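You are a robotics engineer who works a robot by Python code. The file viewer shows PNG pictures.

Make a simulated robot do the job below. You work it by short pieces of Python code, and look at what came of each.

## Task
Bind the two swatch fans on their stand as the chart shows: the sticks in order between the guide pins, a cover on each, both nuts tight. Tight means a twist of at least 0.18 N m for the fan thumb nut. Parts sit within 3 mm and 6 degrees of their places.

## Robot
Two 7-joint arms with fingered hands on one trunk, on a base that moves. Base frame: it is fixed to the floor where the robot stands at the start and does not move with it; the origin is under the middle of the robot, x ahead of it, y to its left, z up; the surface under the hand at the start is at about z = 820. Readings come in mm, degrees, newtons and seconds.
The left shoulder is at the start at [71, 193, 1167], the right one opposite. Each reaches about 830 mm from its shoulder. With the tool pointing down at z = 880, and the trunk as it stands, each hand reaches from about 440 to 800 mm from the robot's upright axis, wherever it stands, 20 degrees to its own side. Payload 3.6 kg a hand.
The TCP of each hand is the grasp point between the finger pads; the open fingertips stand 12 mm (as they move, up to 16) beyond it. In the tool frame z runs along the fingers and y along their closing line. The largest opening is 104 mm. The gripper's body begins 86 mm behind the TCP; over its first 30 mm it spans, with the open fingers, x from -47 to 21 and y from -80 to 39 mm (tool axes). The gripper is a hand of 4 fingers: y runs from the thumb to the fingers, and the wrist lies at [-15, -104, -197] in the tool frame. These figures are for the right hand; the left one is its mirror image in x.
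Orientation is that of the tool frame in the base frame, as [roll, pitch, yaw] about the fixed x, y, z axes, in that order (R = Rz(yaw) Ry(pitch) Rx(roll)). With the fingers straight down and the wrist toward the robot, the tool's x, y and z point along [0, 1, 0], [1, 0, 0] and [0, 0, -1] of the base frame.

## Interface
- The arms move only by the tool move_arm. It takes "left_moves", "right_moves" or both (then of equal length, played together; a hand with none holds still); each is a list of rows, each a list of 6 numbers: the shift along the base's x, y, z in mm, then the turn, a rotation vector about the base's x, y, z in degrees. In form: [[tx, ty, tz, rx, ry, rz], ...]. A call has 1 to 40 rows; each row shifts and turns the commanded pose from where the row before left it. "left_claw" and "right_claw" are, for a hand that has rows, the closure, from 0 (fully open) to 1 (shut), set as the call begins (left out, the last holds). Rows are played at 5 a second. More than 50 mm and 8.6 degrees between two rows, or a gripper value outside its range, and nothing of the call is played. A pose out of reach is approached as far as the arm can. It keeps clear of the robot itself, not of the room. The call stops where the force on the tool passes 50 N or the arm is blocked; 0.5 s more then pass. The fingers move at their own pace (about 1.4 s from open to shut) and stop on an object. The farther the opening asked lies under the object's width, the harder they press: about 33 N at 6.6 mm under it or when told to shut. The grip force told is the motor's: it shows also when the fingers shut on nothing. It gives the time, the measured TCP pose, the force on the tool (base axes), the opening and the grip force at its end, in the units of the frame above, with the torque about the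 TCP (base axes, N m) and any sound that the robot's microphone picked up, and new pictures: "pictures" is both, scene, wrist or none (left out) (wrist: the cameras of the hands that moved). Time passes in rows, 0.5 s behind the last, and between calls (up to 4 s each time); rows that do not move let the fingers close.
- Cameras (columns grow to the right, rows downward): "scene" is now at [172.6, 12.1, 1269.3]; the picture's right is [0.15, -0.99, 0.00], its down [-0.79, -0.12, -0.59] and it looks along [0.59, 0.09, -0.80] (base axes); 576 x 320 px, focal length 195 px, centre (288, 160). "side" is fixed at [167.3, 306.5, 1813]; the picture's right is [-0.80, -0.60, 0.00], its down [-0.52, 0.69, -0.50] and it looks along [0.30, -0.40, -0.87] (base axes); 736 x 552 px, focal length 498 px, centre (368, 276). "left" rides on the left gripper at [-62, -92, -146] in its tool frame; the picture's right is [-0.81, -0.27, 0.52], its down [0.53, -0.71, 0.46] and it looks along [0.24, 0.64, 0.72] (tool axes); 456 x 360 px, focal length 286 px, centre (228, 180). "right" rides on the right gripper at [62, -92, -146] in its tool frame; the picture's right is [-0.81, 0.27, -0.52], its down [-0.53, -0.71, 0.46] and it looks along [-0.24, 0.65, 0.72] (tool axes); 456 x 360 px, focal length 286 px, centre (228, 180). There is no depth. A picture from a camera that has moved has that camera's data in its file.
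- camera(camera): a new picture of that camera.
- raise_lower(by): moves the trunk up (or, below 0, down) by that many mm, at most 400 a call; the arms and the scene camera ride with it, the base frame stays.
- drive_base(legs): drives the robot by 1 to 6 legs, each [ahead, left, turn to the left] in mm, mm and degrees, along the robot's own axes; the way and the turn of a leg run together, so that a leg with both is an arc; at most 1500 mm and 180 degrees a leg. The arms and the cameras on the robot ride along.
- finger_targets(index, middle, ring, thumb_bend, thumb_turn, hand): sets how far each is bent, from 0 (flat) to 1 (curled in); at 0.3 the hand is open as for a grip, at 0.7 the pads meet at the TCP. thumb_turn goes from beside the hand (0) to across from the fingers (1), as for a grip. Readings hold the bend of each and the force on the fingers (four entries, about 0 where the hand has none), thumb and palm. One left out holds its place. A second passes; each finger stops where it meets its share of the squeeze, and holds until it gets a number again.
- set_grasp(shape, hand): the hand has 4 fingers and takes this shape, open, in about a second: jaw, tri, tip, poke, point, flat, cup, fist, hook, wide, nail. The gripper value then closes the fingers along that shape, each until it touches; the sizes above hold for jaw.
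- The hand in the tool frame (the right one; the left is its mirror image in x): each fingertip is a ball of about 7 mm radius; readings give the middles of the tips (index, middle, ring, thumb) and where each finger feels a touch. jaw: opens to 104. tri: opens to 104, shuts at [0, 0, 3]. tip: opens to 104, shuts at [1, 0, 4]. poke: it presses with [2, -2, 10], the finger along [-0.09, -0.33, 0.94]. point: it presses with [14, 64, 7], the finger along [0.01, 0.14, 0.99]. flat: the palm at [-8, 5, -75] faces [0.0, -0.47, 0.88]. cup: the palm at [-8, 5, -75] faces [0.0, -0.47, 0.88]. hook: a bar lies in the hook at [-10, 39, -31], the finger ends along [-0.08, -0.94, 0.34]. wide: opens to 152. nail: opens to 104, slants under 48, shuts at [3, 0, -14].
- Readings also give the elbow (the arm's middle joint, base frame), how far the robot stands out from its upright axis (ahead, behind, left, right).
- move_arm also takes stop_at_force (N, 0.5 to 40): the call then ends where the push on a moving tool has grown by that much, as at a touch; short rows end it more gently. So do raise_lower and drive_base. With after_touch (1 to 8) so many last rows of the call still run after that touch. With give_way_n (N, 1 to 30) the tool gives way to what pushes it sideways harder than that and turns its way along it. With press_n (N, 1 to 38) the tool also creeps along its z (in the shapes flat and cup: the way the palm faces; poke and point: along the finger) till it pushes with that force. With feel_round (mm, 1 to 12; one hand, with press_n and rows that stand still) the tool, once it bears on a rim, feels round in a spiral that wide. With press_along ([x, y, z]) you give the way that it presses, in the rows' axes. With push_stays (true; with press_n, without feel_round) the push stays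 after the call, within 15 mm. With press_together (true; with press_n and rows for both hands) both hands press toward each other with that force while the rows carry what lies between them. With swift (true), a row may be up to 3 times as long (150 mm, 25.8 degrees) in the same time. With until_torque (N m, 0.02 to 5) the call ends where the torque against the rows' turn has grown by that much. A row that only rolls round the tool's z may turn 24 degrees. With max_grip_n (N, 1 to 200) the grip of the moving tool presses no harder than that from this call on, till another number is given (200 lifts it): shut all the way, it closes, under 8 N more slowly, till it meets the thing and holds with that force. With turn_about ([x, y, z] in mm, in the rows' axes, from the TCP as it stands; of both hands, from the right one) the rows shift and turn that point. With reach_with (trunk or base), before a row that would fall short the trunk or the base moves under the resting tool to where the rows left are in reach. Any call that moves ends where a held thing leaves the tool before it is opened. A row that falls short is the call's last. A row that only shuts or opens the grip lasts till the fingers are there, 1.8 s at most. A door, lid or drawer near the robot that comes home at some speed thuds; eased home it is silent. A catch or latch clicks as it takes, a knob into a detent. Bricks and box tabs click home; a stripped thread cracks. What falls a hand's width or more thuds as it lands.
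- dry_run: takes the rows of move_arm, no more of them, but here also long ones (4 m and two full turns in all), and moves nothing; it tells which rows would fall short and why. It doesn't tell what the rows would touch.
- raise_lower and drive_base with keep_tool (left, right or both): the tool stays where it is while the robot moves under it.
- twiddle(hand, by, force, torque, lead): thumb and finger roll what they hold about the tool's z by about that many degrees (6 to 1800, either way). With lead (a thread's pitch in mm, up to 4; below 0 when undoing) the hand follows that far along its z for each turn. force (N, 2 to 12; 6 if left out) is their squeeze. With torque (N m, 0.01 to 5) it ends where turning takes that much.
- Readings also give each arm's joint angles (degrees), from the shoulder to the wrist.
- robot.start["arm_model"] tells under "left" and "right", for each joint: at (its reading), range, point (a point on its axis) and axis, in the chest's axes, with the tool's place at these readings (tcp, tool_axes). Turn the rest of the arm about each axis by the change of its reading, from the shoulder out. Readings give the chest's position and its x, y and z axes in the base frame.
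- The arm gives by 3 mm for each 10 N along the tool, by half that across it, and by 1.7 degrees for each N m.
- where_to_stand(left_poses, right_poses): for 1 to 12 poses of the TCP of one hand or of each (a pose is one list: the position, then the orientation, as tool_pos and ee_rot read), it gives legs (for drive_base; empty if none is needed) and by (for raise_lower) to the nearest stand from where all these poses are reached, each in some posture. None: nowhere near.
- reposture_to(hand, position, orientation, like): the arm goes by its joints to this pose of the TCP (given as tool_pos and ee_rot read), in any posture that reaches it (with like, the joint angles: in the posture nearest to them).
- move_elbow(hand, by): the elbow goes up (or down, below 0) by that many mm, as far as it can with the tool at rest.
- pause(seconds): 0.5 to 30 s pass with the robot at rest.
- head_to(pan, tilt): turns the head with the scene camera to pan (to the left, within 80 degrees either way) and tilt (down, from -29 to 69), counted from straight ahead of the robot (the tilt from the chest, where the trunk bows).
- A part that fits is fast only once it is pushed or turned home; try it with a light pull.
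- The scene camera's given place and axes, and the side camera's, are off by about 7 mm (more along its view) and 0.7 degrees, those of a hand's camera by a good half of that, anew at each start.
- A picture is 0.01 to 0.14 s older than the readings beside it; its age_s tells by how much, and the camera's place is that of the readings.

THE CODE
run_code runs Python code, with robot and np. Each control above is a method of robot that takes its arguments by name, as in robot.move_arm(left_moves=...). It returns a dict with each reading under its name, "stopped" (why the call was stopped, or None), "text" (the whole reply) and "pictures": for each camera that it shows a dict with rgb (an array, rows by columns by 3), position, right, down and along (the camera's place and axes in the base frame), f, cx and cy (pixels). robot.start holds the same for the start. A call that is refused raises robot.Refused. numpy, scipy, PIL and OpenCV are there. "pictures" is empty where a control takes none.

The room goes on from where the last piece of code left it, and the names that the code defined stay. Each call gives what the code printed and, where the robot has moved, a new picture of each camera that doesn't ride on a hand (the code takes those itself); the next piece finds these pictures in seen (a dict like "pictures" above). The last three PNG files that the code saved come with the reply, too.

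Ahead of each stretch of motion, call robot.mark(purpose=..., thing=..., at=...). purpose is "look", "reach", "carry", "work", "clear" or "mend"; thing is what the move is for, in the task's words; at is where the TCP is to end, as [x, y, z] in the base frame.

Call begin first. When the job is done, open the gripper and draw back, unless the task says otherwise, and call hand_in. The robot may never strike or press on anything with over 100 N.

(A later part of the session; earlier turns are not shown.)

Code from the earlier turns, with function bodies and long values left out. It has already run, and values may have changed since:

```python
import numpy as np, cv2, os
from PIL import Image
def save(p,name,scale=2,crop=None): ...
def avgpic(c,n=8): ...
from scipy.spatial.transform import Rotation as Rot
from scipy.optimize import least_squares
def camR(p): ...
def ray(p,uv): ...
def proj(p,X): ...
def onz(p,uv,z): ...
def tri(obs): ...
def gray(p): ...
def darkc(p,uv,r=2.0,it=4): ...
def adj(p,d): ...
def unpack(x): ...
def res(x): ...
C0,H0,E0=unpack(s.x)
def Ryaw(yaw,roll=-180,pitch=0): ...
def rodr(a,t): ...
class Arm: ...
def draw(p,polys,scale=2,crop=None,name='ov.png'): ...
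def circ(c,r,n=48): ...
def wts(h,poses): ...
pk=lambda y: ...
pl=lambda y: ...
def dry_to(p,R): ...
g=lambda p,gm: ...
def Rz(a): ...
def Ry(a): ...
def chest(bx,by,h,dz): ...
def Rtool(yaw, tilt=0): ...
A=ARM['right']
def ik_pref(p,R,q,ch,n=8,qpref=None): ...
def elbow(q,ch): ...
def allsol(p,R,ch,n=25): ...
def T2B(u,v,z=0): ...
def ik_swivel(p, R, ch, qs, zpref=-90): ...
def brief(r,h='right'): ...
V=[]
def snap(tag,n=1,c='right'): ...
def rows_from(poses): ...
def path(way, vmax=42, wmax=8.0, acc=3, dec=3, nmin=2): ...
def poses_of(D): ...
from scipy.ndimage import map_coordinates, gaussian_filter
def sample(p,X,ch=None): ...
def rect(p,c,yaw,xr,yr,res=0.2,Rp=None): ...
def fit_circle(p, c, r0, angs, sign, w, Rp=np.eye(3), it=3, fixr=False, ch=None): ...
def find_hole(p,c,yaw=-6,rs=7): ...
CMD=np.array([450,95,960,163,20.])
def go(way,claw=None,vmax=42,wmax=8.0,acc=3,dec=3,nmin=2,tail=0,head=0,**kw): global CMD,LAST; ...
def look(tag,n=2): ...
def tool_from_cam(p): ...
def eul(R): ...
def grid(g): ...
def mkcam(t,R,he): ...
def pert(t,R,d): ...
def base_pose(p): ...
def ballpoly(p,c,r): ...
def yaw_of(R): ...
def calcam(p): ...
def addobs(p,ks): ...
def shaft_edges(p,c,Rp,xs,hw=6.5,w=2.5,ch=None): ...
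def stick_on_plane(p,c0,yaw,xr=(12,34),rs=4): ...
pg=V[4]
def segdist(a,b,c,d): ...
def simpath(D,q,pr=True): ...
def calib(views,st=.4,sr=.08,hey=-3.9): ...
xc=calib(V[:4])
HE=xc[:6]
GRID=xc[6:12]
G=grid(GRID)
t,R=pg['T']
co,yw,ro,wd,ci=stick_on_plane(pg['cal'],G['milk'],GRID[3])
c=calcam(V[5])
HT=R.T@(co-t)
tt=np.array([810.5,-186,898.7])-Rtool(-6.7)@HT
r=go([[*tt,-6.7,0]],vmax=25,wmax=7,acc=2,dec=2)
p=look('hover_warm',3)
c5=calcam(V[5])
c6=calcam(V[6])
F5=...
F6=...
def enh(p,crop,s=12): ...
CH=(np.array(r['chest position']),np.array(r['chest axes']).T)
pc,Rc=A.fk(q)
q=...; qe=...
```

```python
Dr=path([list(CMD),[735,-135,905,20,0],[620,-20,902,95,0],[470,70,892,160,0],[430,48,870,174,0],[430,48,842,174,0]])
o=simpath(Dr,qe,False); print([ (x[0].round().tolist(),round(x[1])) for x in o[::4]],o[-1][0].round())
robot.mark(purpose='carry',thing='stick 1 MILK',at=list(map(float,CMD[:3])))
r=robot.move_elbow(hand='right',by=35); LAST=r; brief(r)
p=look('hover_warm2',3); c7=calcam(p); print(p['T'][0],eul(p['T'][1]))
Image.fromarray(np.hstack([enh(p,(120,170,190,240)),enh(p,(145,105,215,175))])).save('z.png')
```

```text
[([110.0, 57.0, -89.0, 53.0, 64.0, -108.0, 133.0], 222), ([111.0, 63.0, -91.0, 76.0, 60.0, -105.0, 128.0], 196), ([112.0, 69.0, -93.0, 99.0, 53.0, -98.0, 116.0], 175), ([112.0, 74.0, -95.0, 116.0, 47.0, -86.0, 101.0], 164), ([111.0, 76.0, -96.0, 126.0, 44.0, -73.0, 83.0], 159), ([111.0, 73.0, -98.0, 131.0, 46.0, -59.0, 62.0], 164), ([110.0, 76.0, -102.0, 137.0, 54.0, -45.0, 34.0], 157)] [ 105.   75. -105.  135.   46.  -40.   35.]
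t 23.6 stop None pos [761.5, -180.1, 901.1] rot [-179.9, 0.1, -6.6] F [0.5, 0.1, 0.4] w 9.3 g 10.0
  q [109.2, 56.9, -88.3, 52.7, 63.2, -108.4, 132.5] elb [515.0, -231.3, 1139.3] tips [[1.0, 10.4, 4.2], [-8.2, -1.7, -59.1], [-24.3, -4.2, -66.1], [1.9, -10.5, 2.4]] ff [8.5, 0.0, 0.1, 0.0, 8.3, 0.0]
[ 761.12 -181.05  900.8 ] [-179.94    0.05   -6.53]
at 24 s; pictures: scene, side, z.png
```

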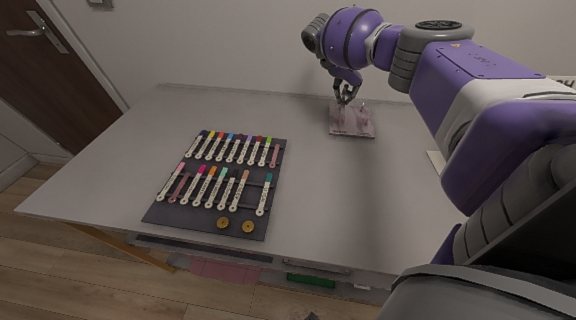

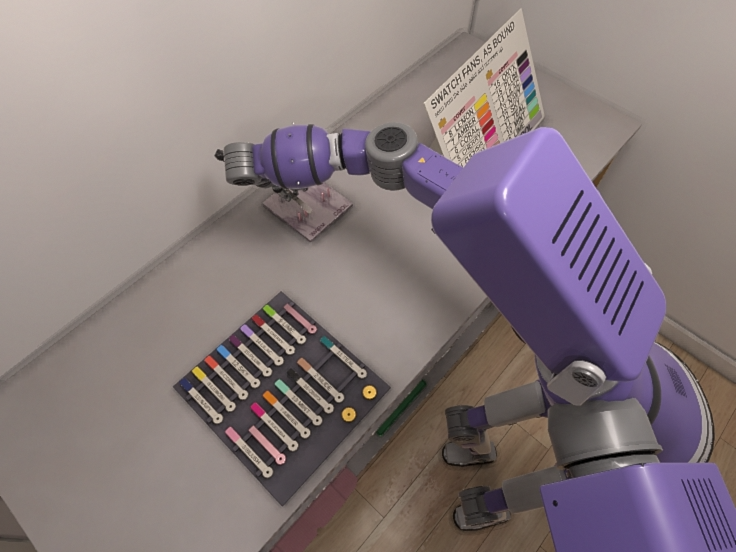

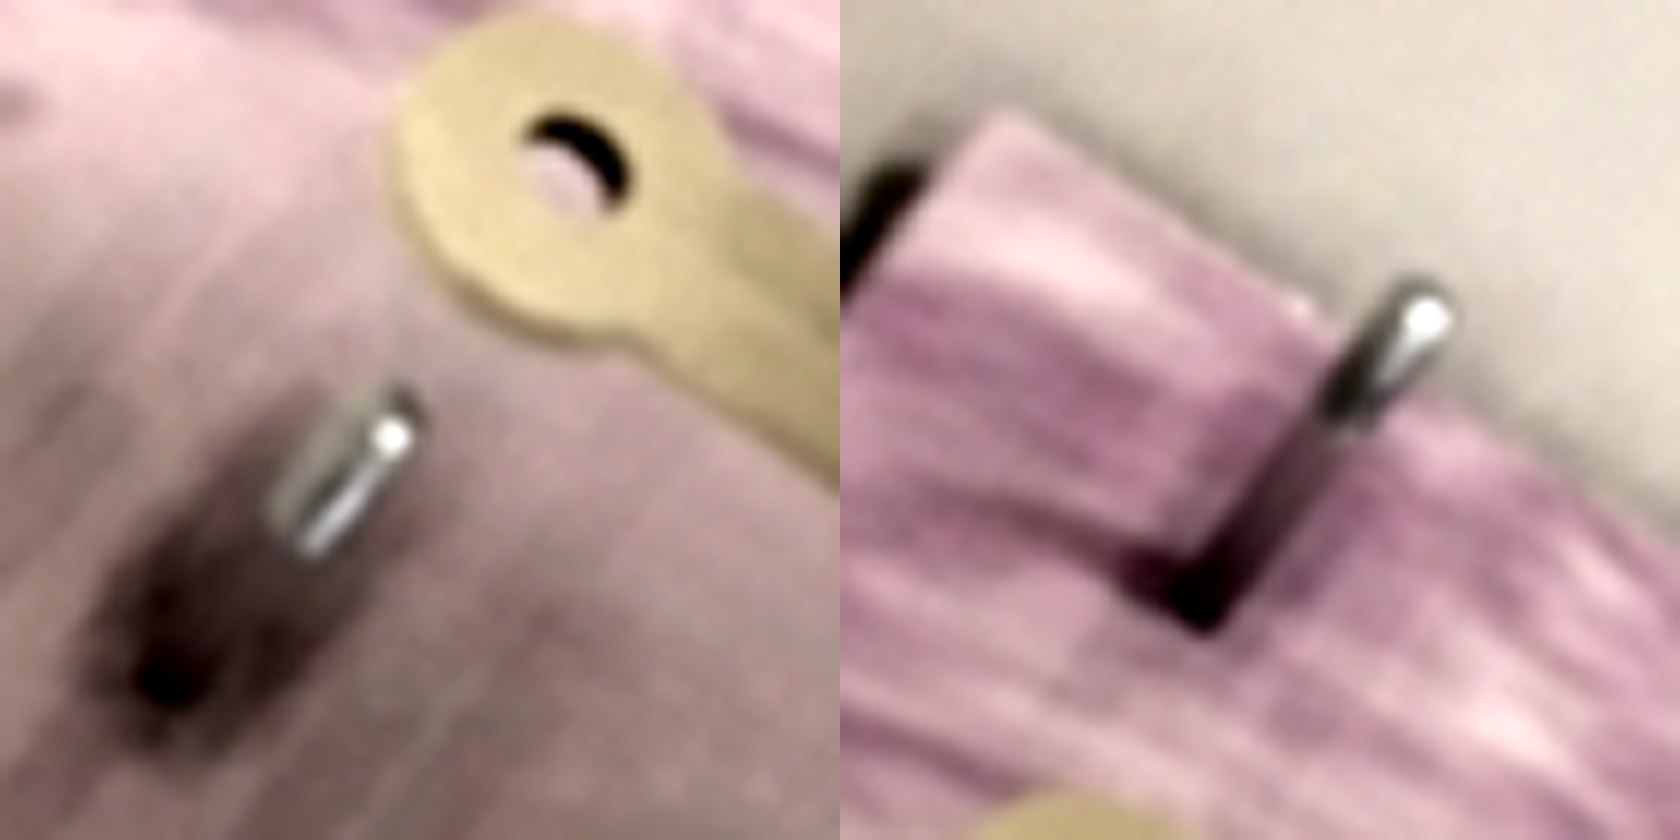

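```python
a=enh(V[6],(140,160,330,300),7); b=enh(V[7],(140,160,330,300),7)
Image.fromarray(a).save('a.png'); Image.fromarray(b).save('b.png')
p=look('hover_warm3',2); print(np.abs(p['f32']/p['f32'].mean()-V[7]['f32']/V[7]['f32'].mean()).max(), p['position'],V[7]['position']); V.pop()
print(r['text'])
```

```text
0.033153653 [ 831.4  -98.9 1046.4] [ 831.4  -98.9 1046.4]
t: 23.6
left_tool_pos: [164.7, 467.6, 1017.2]
left_ee_rot: [-179.9, 0.0, 132.7]
left_ft_force: [-1.1, 0.4, 0.0]
left_wrist_torque: [0.0, 0.01, 0.0]
left_width: 103.4
left_grasp_force: 0.0
left_shape: jaw
left_bend: [0.3, 0.3, 0.3, 0.3, 0.97]
left_finger forces: [0.0, 0.0, 0.0, 0.1, 0.1, 0.0]
left_fingertips: [[-6.2, 58.3, 2.6], [11.0, 58.2, 4.3], [28.7, 59.8, 0.8], [0.1, -59.6, 2.6]]
left_joint angles: [61.7, 64.1, -11.1, 123.4, 60.4, -92.6, 34.5]
left_elbow: [-166.6, 373.1, 1066.0]
right_tool_pos: [761.5, -180.1, 901.1]
right_ee_rot: [-179.9, 0.1, -6.6]
right_ft_force: [0.5, 0.1, 0.4]
right_wrist_torque: [0.02, 0.0, -0.01]
right_width: 9.3
right_grasp_force: 10.0
right_shape: tip
right_bend: [0.66, 1.0, 1.0, 0.66, 1.0]
right_finger forces: [8.5, 0.0, 0.1, 0.0, 8.3, 0.0]
right_fingertips: [[1.0, 10.4, 4.2], [-8.2, -1.7, -59.1], [-24.3, -4.2, -66.1], [1.9, -10.5, 2.4]]
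right_touch: [[1.2, 6.5, 4.2], -, -, [1.4, -5.1, 2.8]]
right_joint angles: [109.2, 56.9, -88.3, 52.7, 63.2, -108.4, 132.5]
right_elbow: [515.0, -231.3, 1139.3]
trunk travel left (down, up): [-400.0, 136.0]
robot x, y, heading: [25.9, -85.1, 42.7]
stands out: [616.0, 260.0, 549.0, 609.0]
chest position: [66.2, -52.7, 1176.0]
chest axes: [[0.646, 0.5986, -0.4736], [-0.6797, 0.7335, 0.0], [0.3473, 0.3219, 0.8808]]
head pan, tilt: [-39.9, 50.0]
at 24 s; pictures: a.png, b.png
```

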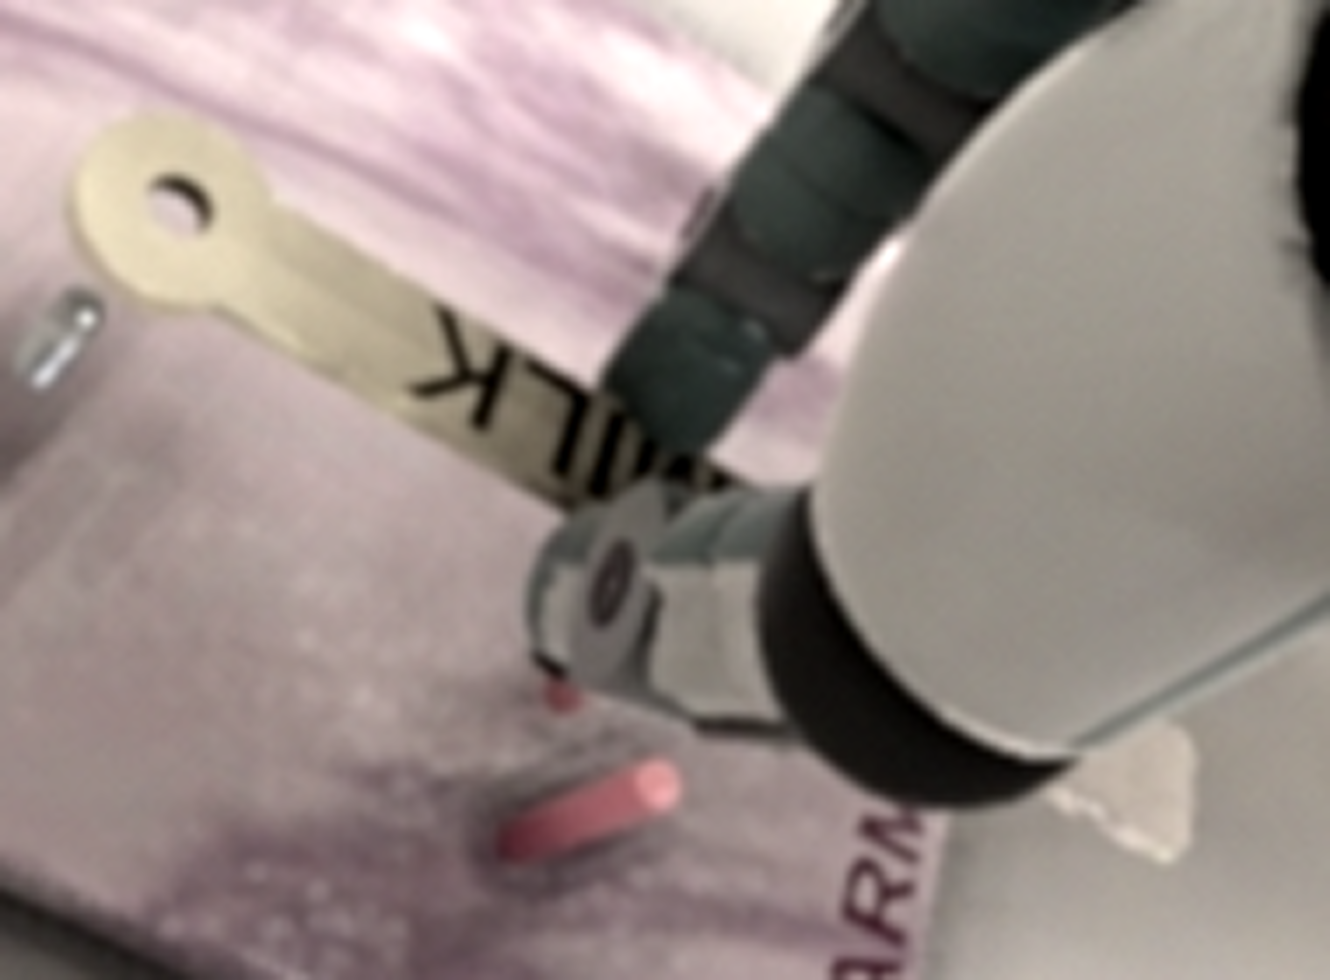

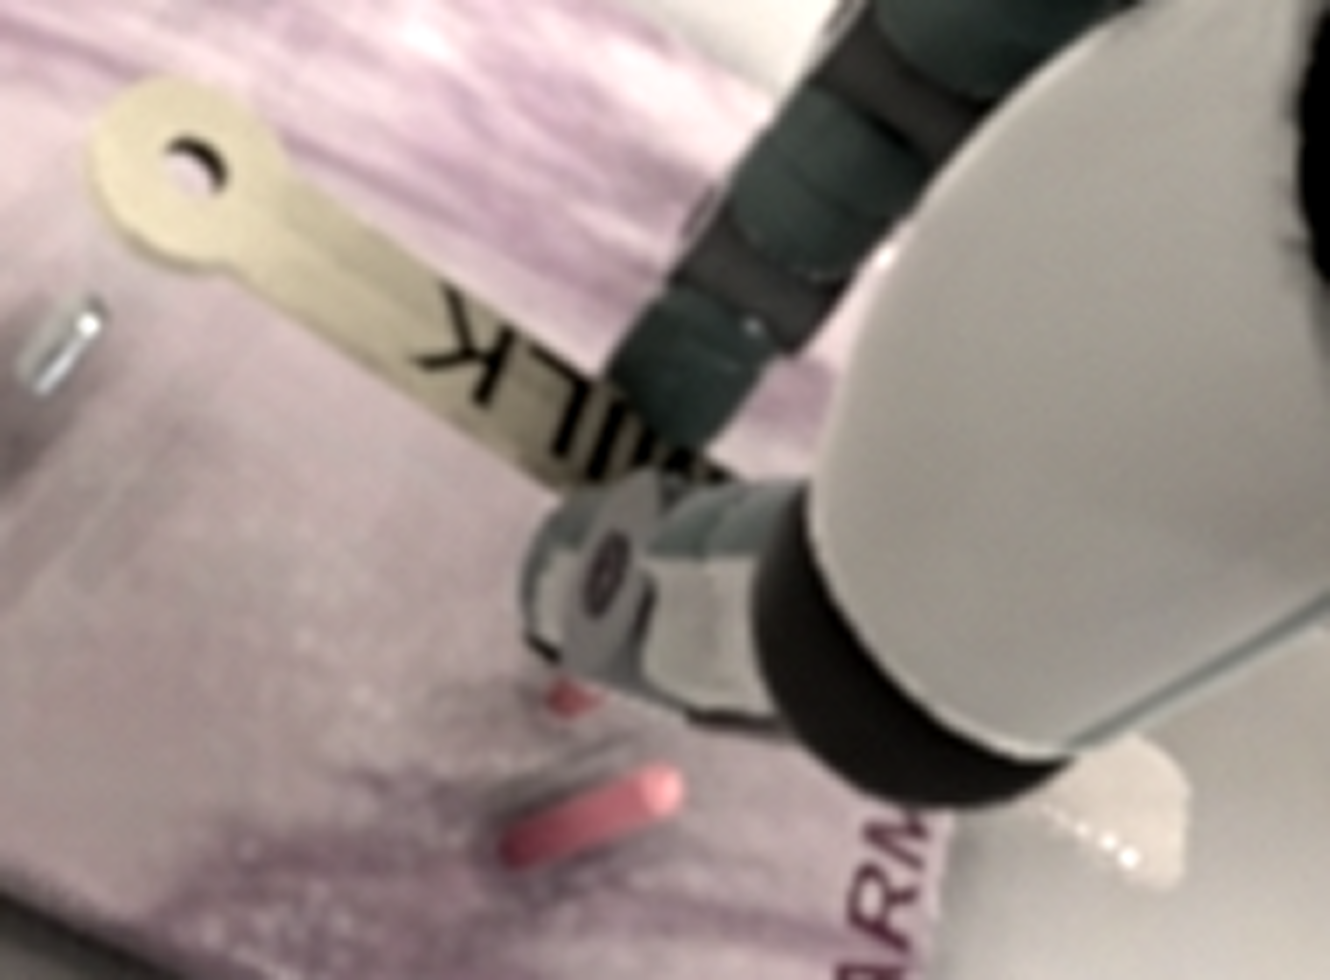

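```python
def toolcam(p):
    if 'tc' not in p: p['tc']=dict({k:p[k] for k in ('rgb','f32')},**mkcam(np.zeros(3),np.eye(3),HE))
    return p['tc']
E0m=np.array([[-1.,0,0],[0,1,0],[0,0,-1]]).T
def sframe(x): return np.array(x[:3]),E0m@Rot.from_euler('ZYX',x[3:6],degrees=True).as_matrix()
def feats(c,X):
    r_,g_,b_=[sample(c,X,i) for i in range(3)]
    return np.stack([(r_+g_+b_)/3,2.0*(r_-g_),2.0*((r_+g_)/2-b_)],-1)
def edge_off(c,pts,nrm,w,mode):
    t=np.arange(-w,w+.01,.1); X=pts[:,None,:]+nrm[:,None,:]*t[None,:,None]
    Fv=gaussian_filter(feats(c,X),(0,2,0)); Gd=np.gradient(Fv,axis=1)
    Gm=Gd[...,0] if mode=='up' else np.linalg.norm(Gd,axis=2)
    Gm=Gm*np.exp(-.5*(t/(w*1.0))**2)**.5
    i=Gm.argmax(1); mx=Gm.max(1,keepdims=True); Wg=np.clip(Gm-.6*mx,0,None)*(np.abs(t[None]-t[i][:,None])<1.0)
    return (Wg*t).sum(1)/(Wg.sum(1)+1e-9),mx[:,0]
def stick_model(L=116,xs_end=33,nail=True):
    M=[]
    a=np.radians(np.arange(15,166,10.)); n=np.stack([np.cos(a),np.sin(a),0*a],1); M.append(('hole',2.75*n,n,'up',.08))
    a=np.radians(np.arange(55,196,10.)); n=np.stack([np.cos(a),np.sin(a),0*a],1); M.append(('disc',9.05*n,n,'mag',.2))
    xs=np.arange(11,xs_end,1.5); M.append(('far',np.stack([xs,0*xs+6.05,0*xs],1),np.tile([0,1.,0],(len(xs),1)),'mag',.2))
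    if nail:
        ys=np.arange(-3,3.1,1.); M.append(('end',np.stack([0*ys+L,ys,0*ys],1),np.tile([1.,0,0],(len(ys),1)),'mag',.35))
    return M
def coarse_hole(c,x0,rs=6):
    h,Rs=sframe(x0); xs=np.arange(-rs,rs+.01,.25); XX,YY=np.meshgrid(xs,xs); Cc=h+XX[...,None]*Rs[:,0]+YY[...,None]*Rs[:,1]
    a=np.radians(np.arange(25,156,13.)); n=np.cos(a)[:,None]*Rs[:,0]+np.sin(a)[:,None]*Rs[:,1]
    a=np.radians(np.arange(0,360,30.)); n2=np.cos(a)[:,None]*Rs[:,0]+np.sin(a)[:,None]*Rs[:,1]
    ring=sample(c,Cc[:,:,None]+5*n2)
    s=sample(c,Cc[:,:,None]+3.7*n).mean(2)-sample(c,Cc[:,:,None]+2.0*n).mean(2)-1.0*ring.std(2)
    i=np.unravel_index(s.argmax(),s.shape); return XX[i],YY[i]
def fit_stick(p,x0,zp,L=116,nail=True,show=None,verbose=True,sp=2.0,grip=48):
    c=toolcam(p); x=np.array(x0,float); dx,dy=coarse_hole(c,x); h,Rs=sframe(x)
    x[:3]=h+dx*Rs[:,0]+dy*Rs[:,1]; x[3]-=np.degrees(dy/grip)*.8
    M=stick_model(L,grip-14,nail)
    for it,w in enumerate([2.0,1.5,1.2,1.2]):
        h,Rs=sframe(x); obs=[]
        for nm,pt,n,mode,sg in M:
            X=h+pt@Rs.T; N=n@Rs.T; e,mx=edge_off(c,X,N,w*(2 if nm=='end' else 1),mode); obs.append(np.atleast_2d(proj(c,X+N*e[:,None])))
        def res(y,parts=False):
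            h,Rs=sframe(y); rr=[]
            for (nm,pt,n,mode,sg),uv in zip(M,obs):
                d=np.stack([(uv[:,0]-228)/286.4,(uv[:,1]-180)/286.4,np.ones(len(uv))],1)@camR(c).T
                lam=((h-c['position'])@Rs[:,2])/(d@Rs[:,2]); Q=(c['position']+d*lam[:,None]-h)@Rs
                rr.append(((Q-pt)*n).sum(1)/(1 if parts else sg*2))
            if parts: return rr
            s_=(0.7-h[0])/Rs[0,0]; pin=h+s_*Rs[:,0]
            return np.r_[np.concatenate(rr),(pin[2]-zp)/.1,(y[4]-x0[4])/sp,y[5]/.5]
        x=least_squares(res,x,loss='soft_l1').x
    if verbose: print('stick',x,{m[0]:(round(float(np.mean(e)),2),round(float(np.std(e)),2)) for m,e in zip(M,res(x,True))})
    if show:
        h,Rs=sframe(x); a=np.linspace(0,2*np.pi,40); n=np.stack([np.cos(a),np.sin(a),0*a],1)
        pl=[(h+(2.75*n)@Rs.T,(255,0,0)),(h+(9.05*n)@Rs.T,(255,0,0)),(h+np.array([[8,6,0],[L,6,0],[L,-6,0],[8,-6,0]])@Rs.T,(255,0,0))]
        draw(c,pl,6,(125,150,335,305),show)
    return x
XG=fit_stick(V[4],[48.7,-1.3,1.3,0,0,0],1.33,sp=.01,show='a.png')
for i in [5,6,7]: x=fit_stick(V[i],XG,1.33,show='b.png')
```

```text
stick [48.69 -1.45  1.4   1.46  0.    0.16] {'hole': (-0.02, 0.07), 'disc': (0.16, 0.04), 'far': (-0.01, 0.08), 'end': (-0.87, 0.15)}
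stick [48.98 -1.84  0.51  0.26  0.98 -0.18] {'hole': (0.06, 0.07), 'disc': (-0.14, 0.12), 'far': (-0.02, 0.16), 'end': (-0.06, 0.32)}
stick [49.02 -2.06  0.25  0.47  1.29 -0.11] {'hole': (0.06, 0.11), 'disc': (-0.09, 0.1), 'far': (-0.02, 0.15), 'end': (-0.06, 0.28)}
stick [49.5   1.93  0.24 -3.71  1.29 -0.28] {'hole': (0.07, 0.09), 'disc': (-0.19, 0.09), 'far': (-0.02, 0.14), 'end': (-0.11, 0.41)}
at 24 s; pictures: a.png, b.png
```

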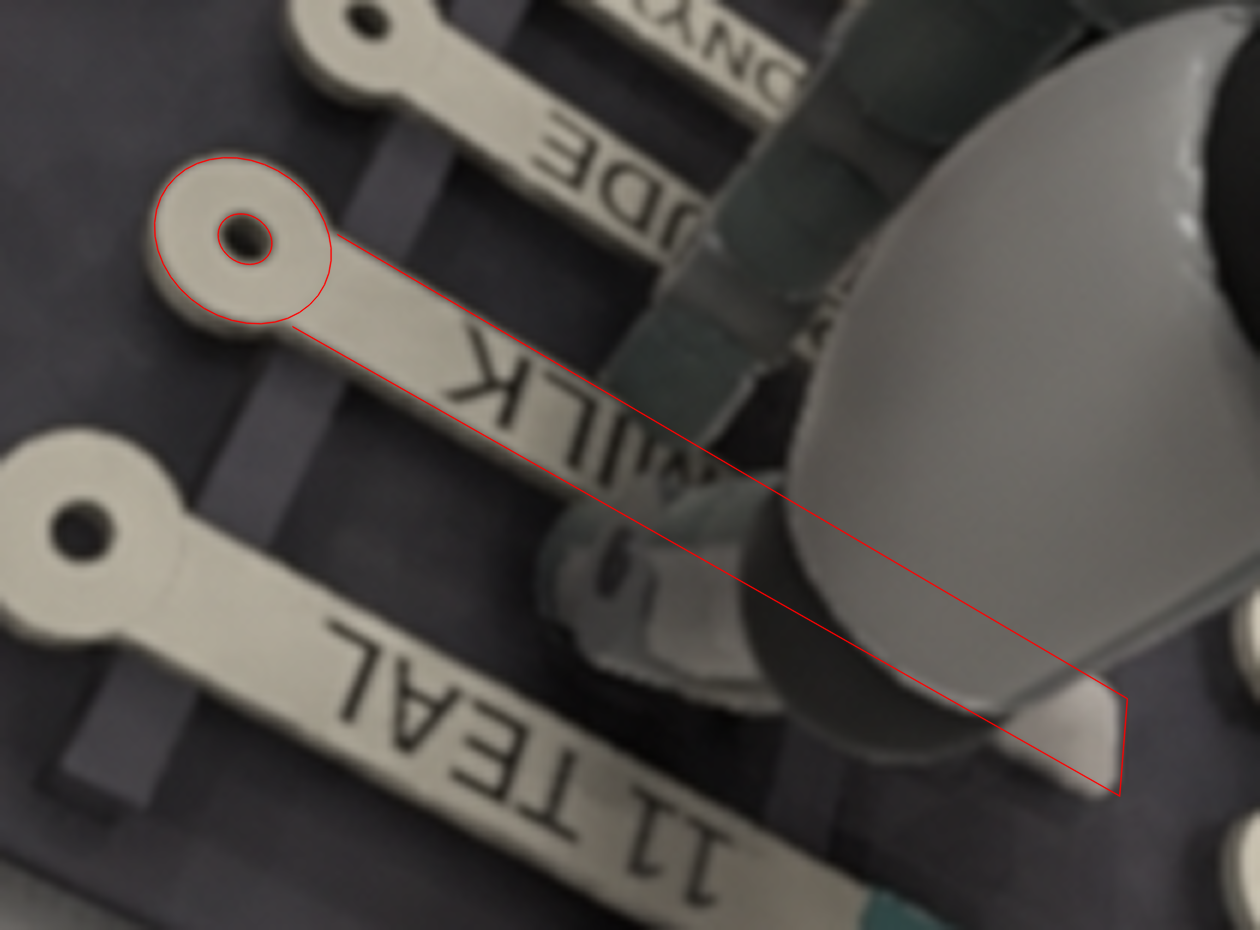

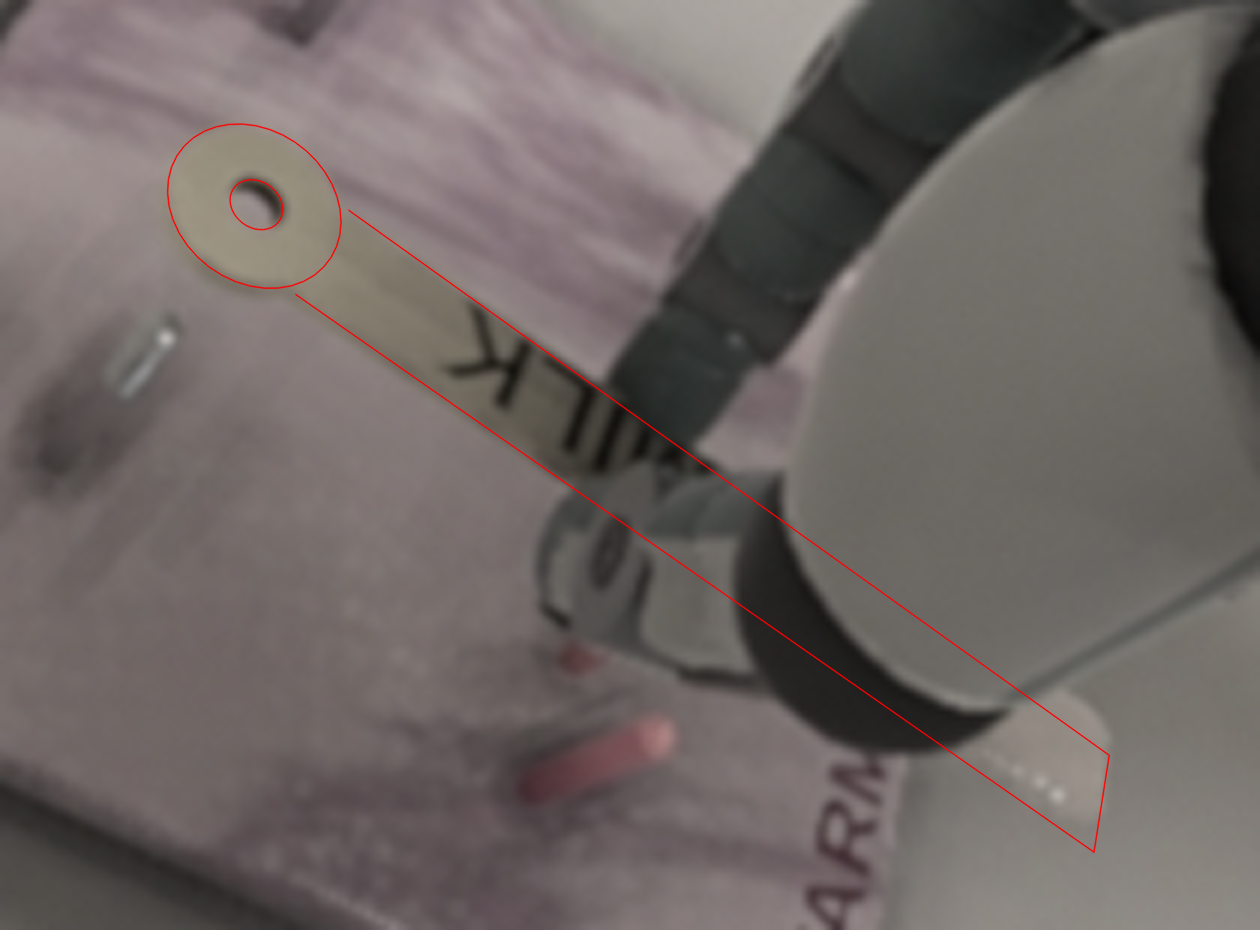

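```python
def stick_model(L=115.2,xs_end=33,nail=True):
    M=[]
    a=np.radians(np.arange(15,166,10.)); n=np.stack([np.cos(a),np.sin(a),0*a],1); M.append(('hole',2.75*n,n,'up',.08))
    a=np.radians(np.arange(55,196,10.)); n=np.stack([np.cos(a),np.sin(a),0*a],1); M.append(('disc',9.05*n,n,'mag',.25))
    xs=np.arange(11,xs_end,1.5); M.append(('far',np.stack([xs,0*xs+6.05,0*xs],1),np.tile([0,1.,0],(len(xs),1)),'mag',.25))
    if nail:
        ys=np.arange(-3,3.1,1.); M.append(('end',np.stack([0*ys+L,ys,0*ys],1),np.tile([1.,0,0],(len(ys),1)),'mag',.35))
        xs=np.arange(103,111,1.); M.append(('nside',np.stack([xs,0*xs-7.4,0*xs],1),np.tile([0,-1.,0],(len(xs),1)),'mag',.35))
    return M
XG=fit_stick(V[4],[48.7,-1.3,1.3,1,0,0],1.33,L=115.2,sp=.01)
for i in [5,6]: x=fit_stick(V[i],XG,1.33,L=115.2)
XS=fit_stick(V[7],[49.4,1.9,1,-2.5,0,0],1.33,L=115.2,show='b.png',sp=1.)
F7={'wt':(385/12+120,422/12+170),'wb':(175/12+120,678/12+170),'ct':((1420-840)/12+145,312/12+105),'cb':((1203-840)/12+145,598/12+105)}
def vert_h(c,base,uv):
    s=least_squares(lambda z:proj(c,[base[0],base[1],z[0]])-uv,[870.]); return s.x[0],s.fun
for c,Ff in [(c5,F5),(c6,F6),(c7,F7)]:
    for a_,b_ in [('wb','wt'),('cb','ct')]:
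        B=onz(c,Ff[a_],832); print(a_,B,vert_h(c,B,Ff[b_]),onz(c,Ff[b_],873))
for c,uvs in [(c6,[(520,843),(563,692),(657,785)]),(c7,[(523,847),(568,697),(661,789)])]:
    B=[onz(c,(u/7+140,v/7+160),832) for u,v in uvs[:2]]; print('pins',B,vert_h(c,B[0],(uvs[2][0]/7+140,uvs[2][1]/7+160)))
    m=(B[0]+B[1])/2; print(m,np.linalg.norm(B[0]-B[1]))
```

```text
stick [48.66 -1.49  1.34  1.29  0.    0.16] {'hole': (-0.02, 0.06), 'disc': (0.17, 0.03), 'far': (0.04, 0.09), 'end': (-0.16, 0.15), 'nside': (0.06, 0.19)}
stick [48.95 -1.44  1.11  0.68  0.27 -0.46] {'hole': (0.07, 0.07), 'disc': (-0.11, 0.11), 'far': (-0.26, 0.13), 'end': (0.0, 0.22), 'nside': (-0.2, 0.15)}
stick [49.   -1.68  0.84  0.93  0.59 -0.38] {'hole': (0.08, 0.1), 'disc': (-0.05, 0.11), 'far': (-0.27, 0.12), 'end': (0.0, 0.14), 'nside': (-0.24, 0.28)}
stick [49.48  2.41  0.85 -2.46  0.57 -2.51] {'hole': (0.08, 0.08), 'disc': (-0.1, 0.08), 'far': (-0.44, 0.14), 'end': (-0.03, 0.13), 'nside': (-0.35, 0.34)}
wb [ 810.33 -186.48  832.  ] (np.float64(871.563098304488), array([-0.26, -0.18])) [ 809.67 -185.24  873.  ]
cb [ 803.29 -266.76  832.  ] (np.float64(870.5934986814082), array([-0.56, -0.48])) [ 801.97 -263.64  873.  ]
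wb [ 810.52 -186.2   832.  ] (np.float64(874.2765467860199), array([-0.1 , -0.08])) [ 810.27 -186.87  873.  ]
cb [ 803.17 -266.87  832.  ] (np.float64(872.007285916217), array([-0.56, -0.41])) [ 802.79 -265.78  873.  ]
wb [ 810.16 -186.08  832.  ] (np.float64(873.8546091663679), array([-0.13, -0.11])) [ 809.94 -186.51  873.  ]
cb [ 802.7  -267.53  832.  ] (np.float64(871.4237779234244), array([-0.53, -0.38])) [ 802.45 -265.85  873.  ]
pins [array([ 734.76, -170.2 ,  832.  ]), array([ 733.49, -189.25,  832.  ])] (np.float64(862.1531734676931), array([0.1 , 0.25]))
[ 734.12 -179.73  832.  ] 19.095811883388865
pins [array([ 734.38, -169.94,  832.  ]), array([ 732.77, -189.06,  832.  ])] (np.float64(862.3850698347327), array([0.04, 0.09]))
[ 733.57 -179.5   832.  ] 19.192880372728375
at 24 s; pictures: b.png
```

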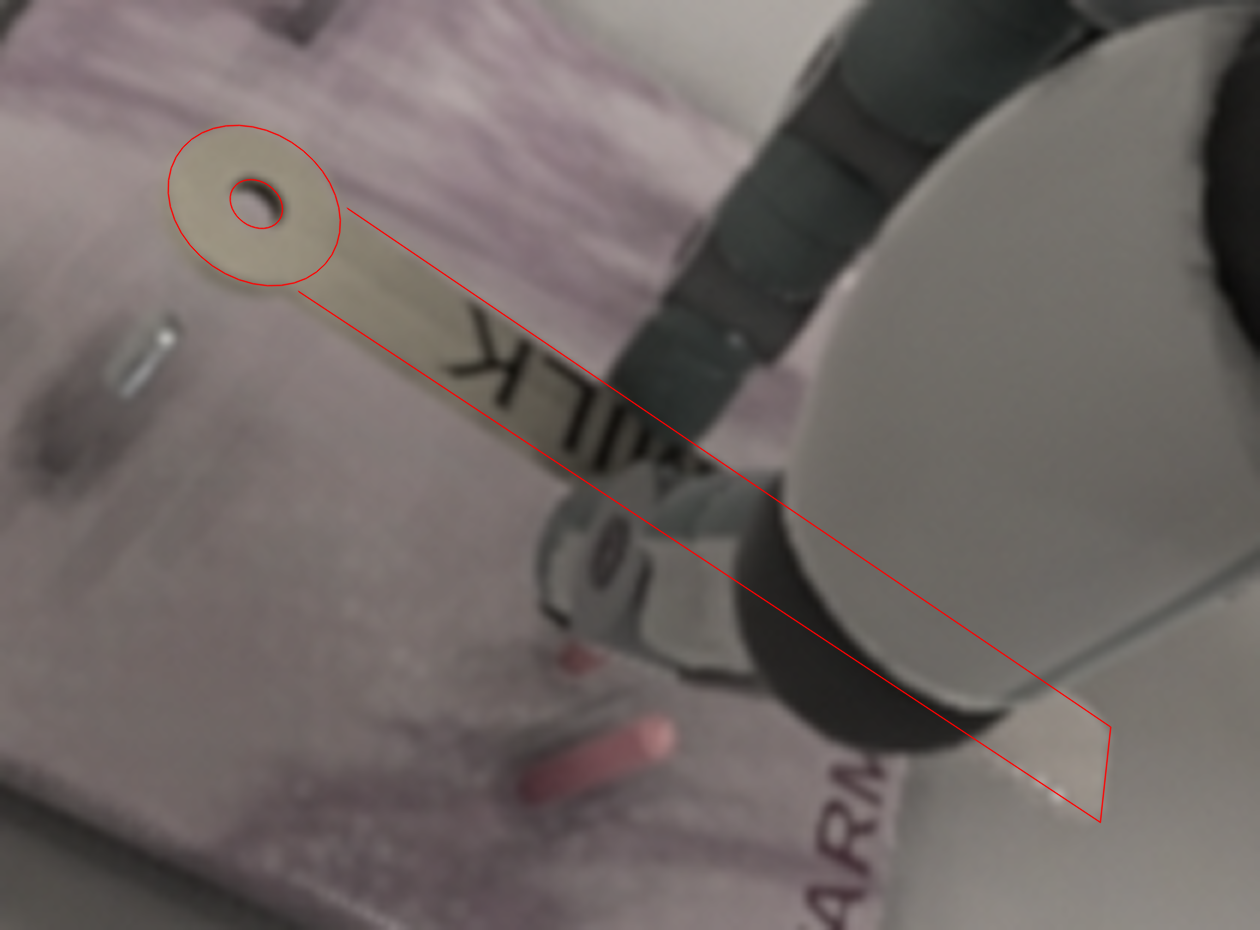

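```python
def align_target(T,xs,post,zhole,fanyaw):
    t,R=T; h,Rs=sframe(xs); hb=h-1.5*Rs[:,2]
    dyaw=((fanyaw+180-yaw_of(R@Rs))+180)%360-180
    Rn=Rz(dyaw)@R; tn=np.array([post[0],post[1],zhole-1.5])-Rn@hb
    return CMD+np.r_[tn-t,dyaw,0]
XS[3]=-2.7
tgt=align_target(V[7]['T'],XS,(810.0,-186.6),882,-5.0); print(tgt,tgt-CMD)
robot.mark(purpose='carry',thing='stick 1 MILK',at=[float(tgt[0]),float(tgt[1]),845])
r=go([tgt],vmax=8,wmax=3,acc=2,dec=2); brief(r)
p=look('pre_warm',3); c8=calcam(p); print(p['T'][0],eul(p['T'][1]))
x8=fit_stick(p,XS,1.33,L=115.2,show='b.png',sp=1.)
t,R=p['T']; print('hole',t+R@x8[:3])
Image.fromarray(np.hstack([enh(p,(120,160,195,235)),enh(p,(155,85,230,160))])).save('z.png')
```

```text
[ 761.47 -182.84  882.12   -2.47    0.  ] [ -0.49  -1.22 -17.9    4.23   0.  ]
t 24.8 stop None pos [761.6, -181.6, 882.5] rot [-180.0, 0.1, -2.2] F [-0.1, 0.8, -0.4] w 9.3 g 9.5
  q [106.9, 58.0, -88.4, 55.4, 62.3, -105.2, 131.2] elb [513.4, -237.5, 1131.0] tips [[1.0, 10.4, 4.2], [-8.2, -1.7, -59.1], [-24.3, -4.2, -66.1], [0.8, -10.5, 1.8]] ff [8.8, 0.0, 0.0, 0.0, 8.8, 0.0]
[ 761.74 -181.87  882.65] [179.99   0.12  -2.33]
stick [49.   -0.15  1.   -0.3   0.39 -0.4 ] {'hole': (0.04, 0.03), 'disc': (-0.02, 0.18), 'far': (-0.31, 0.15), 'end': (0.02, 0.17), 'nside': (-0.24, 0.16)}
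hole [ 810.71 -183.71  881.54]
at 25 s; pictures: scene, side, b.png, z.png
```

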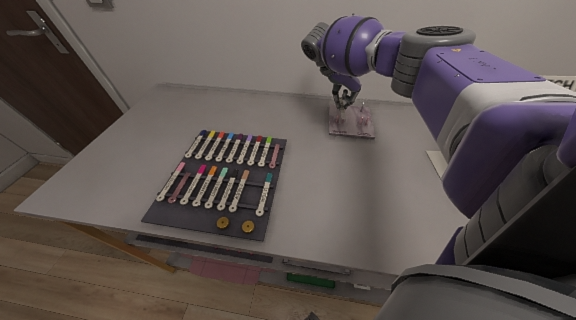

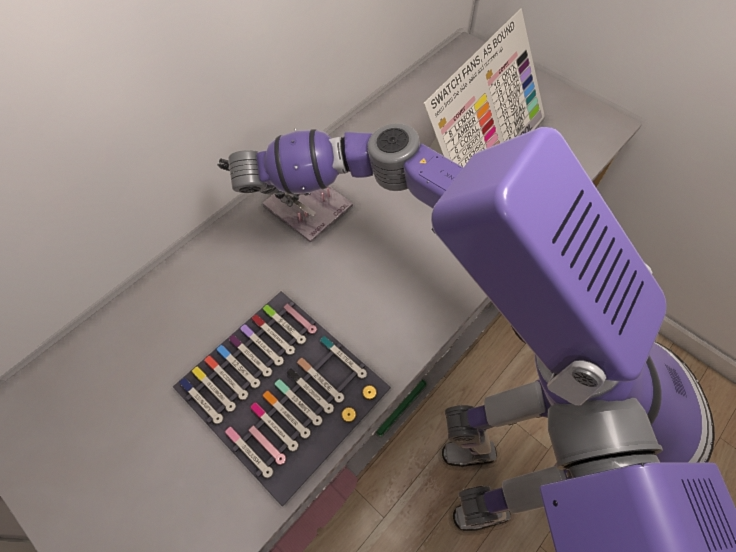

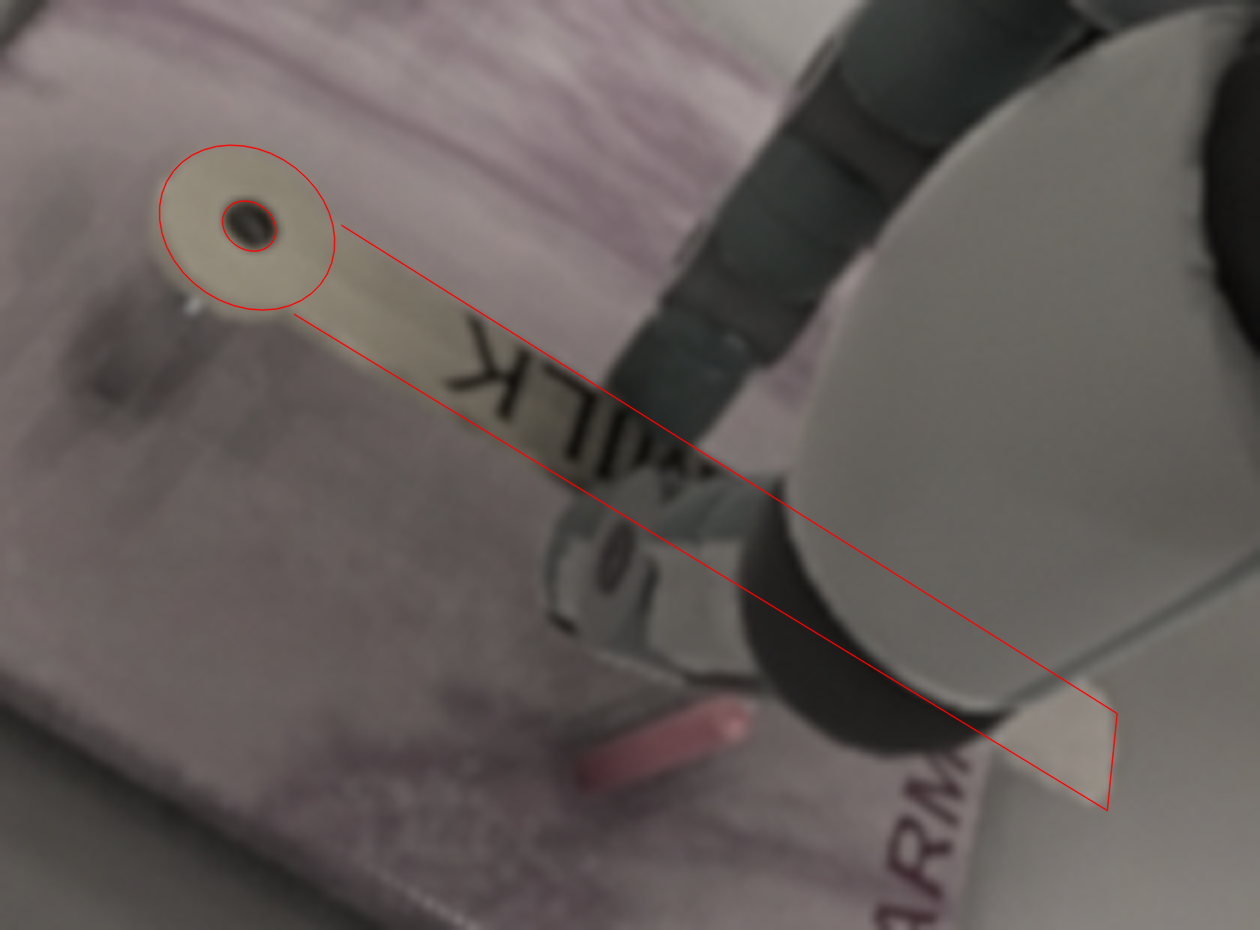

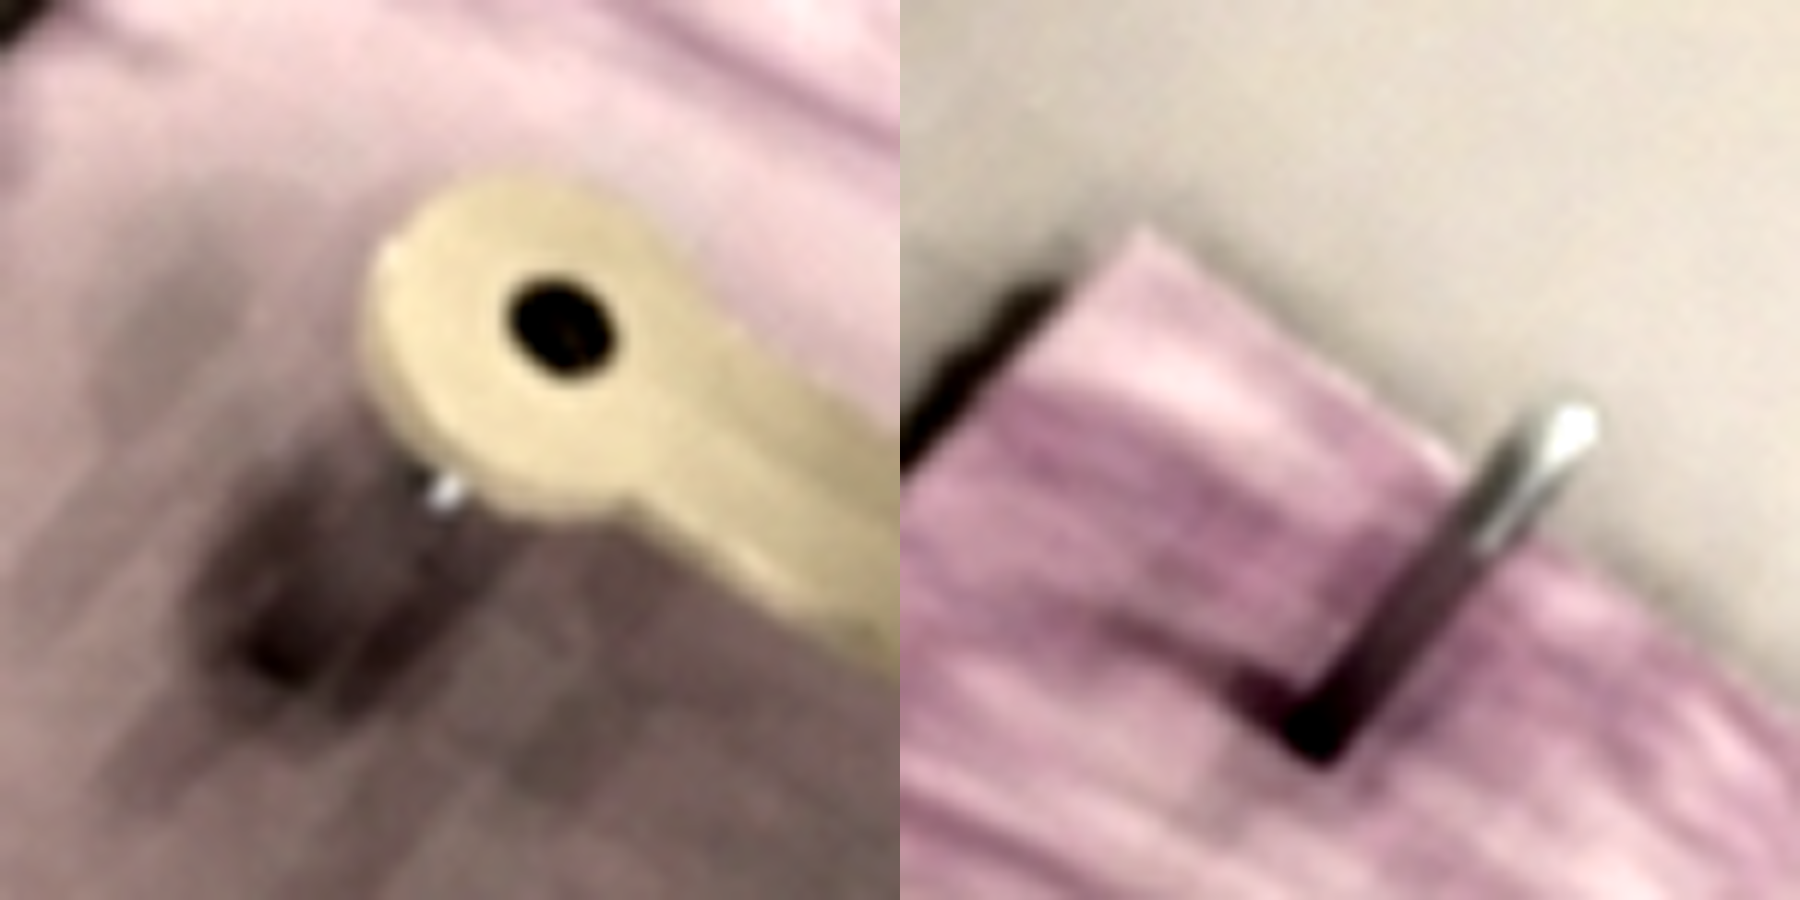

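```python
SY=-5.1; S0=np.array([810.2,-186.4,832.]); RS=Rz(SY)
ims=[rect(V[i]['cal'],S0,SY,(-145,45),(-125,45),.25) for i in [5,6,7,8]]
def chroma(im): 
    im=im.astype(np.float32)+1; return np.log((im[...,0]+im[...,2])/2/im[...,1])
Image.fromarray(np.vstack([np.hstack(ims[:2]),np.hstack(ims[2:])])).save('a.png')
cs=[np.clip((chroma(i)+.03)*1000,0,255).astype(np.uint8) for i in ims]
Image.fromarray(np.vstack([np.hstack(cs[:2]),np.hstack(cs[2:])])).save('b.png')
```

```text
at 25 s; pictures: a.png, b.png
```

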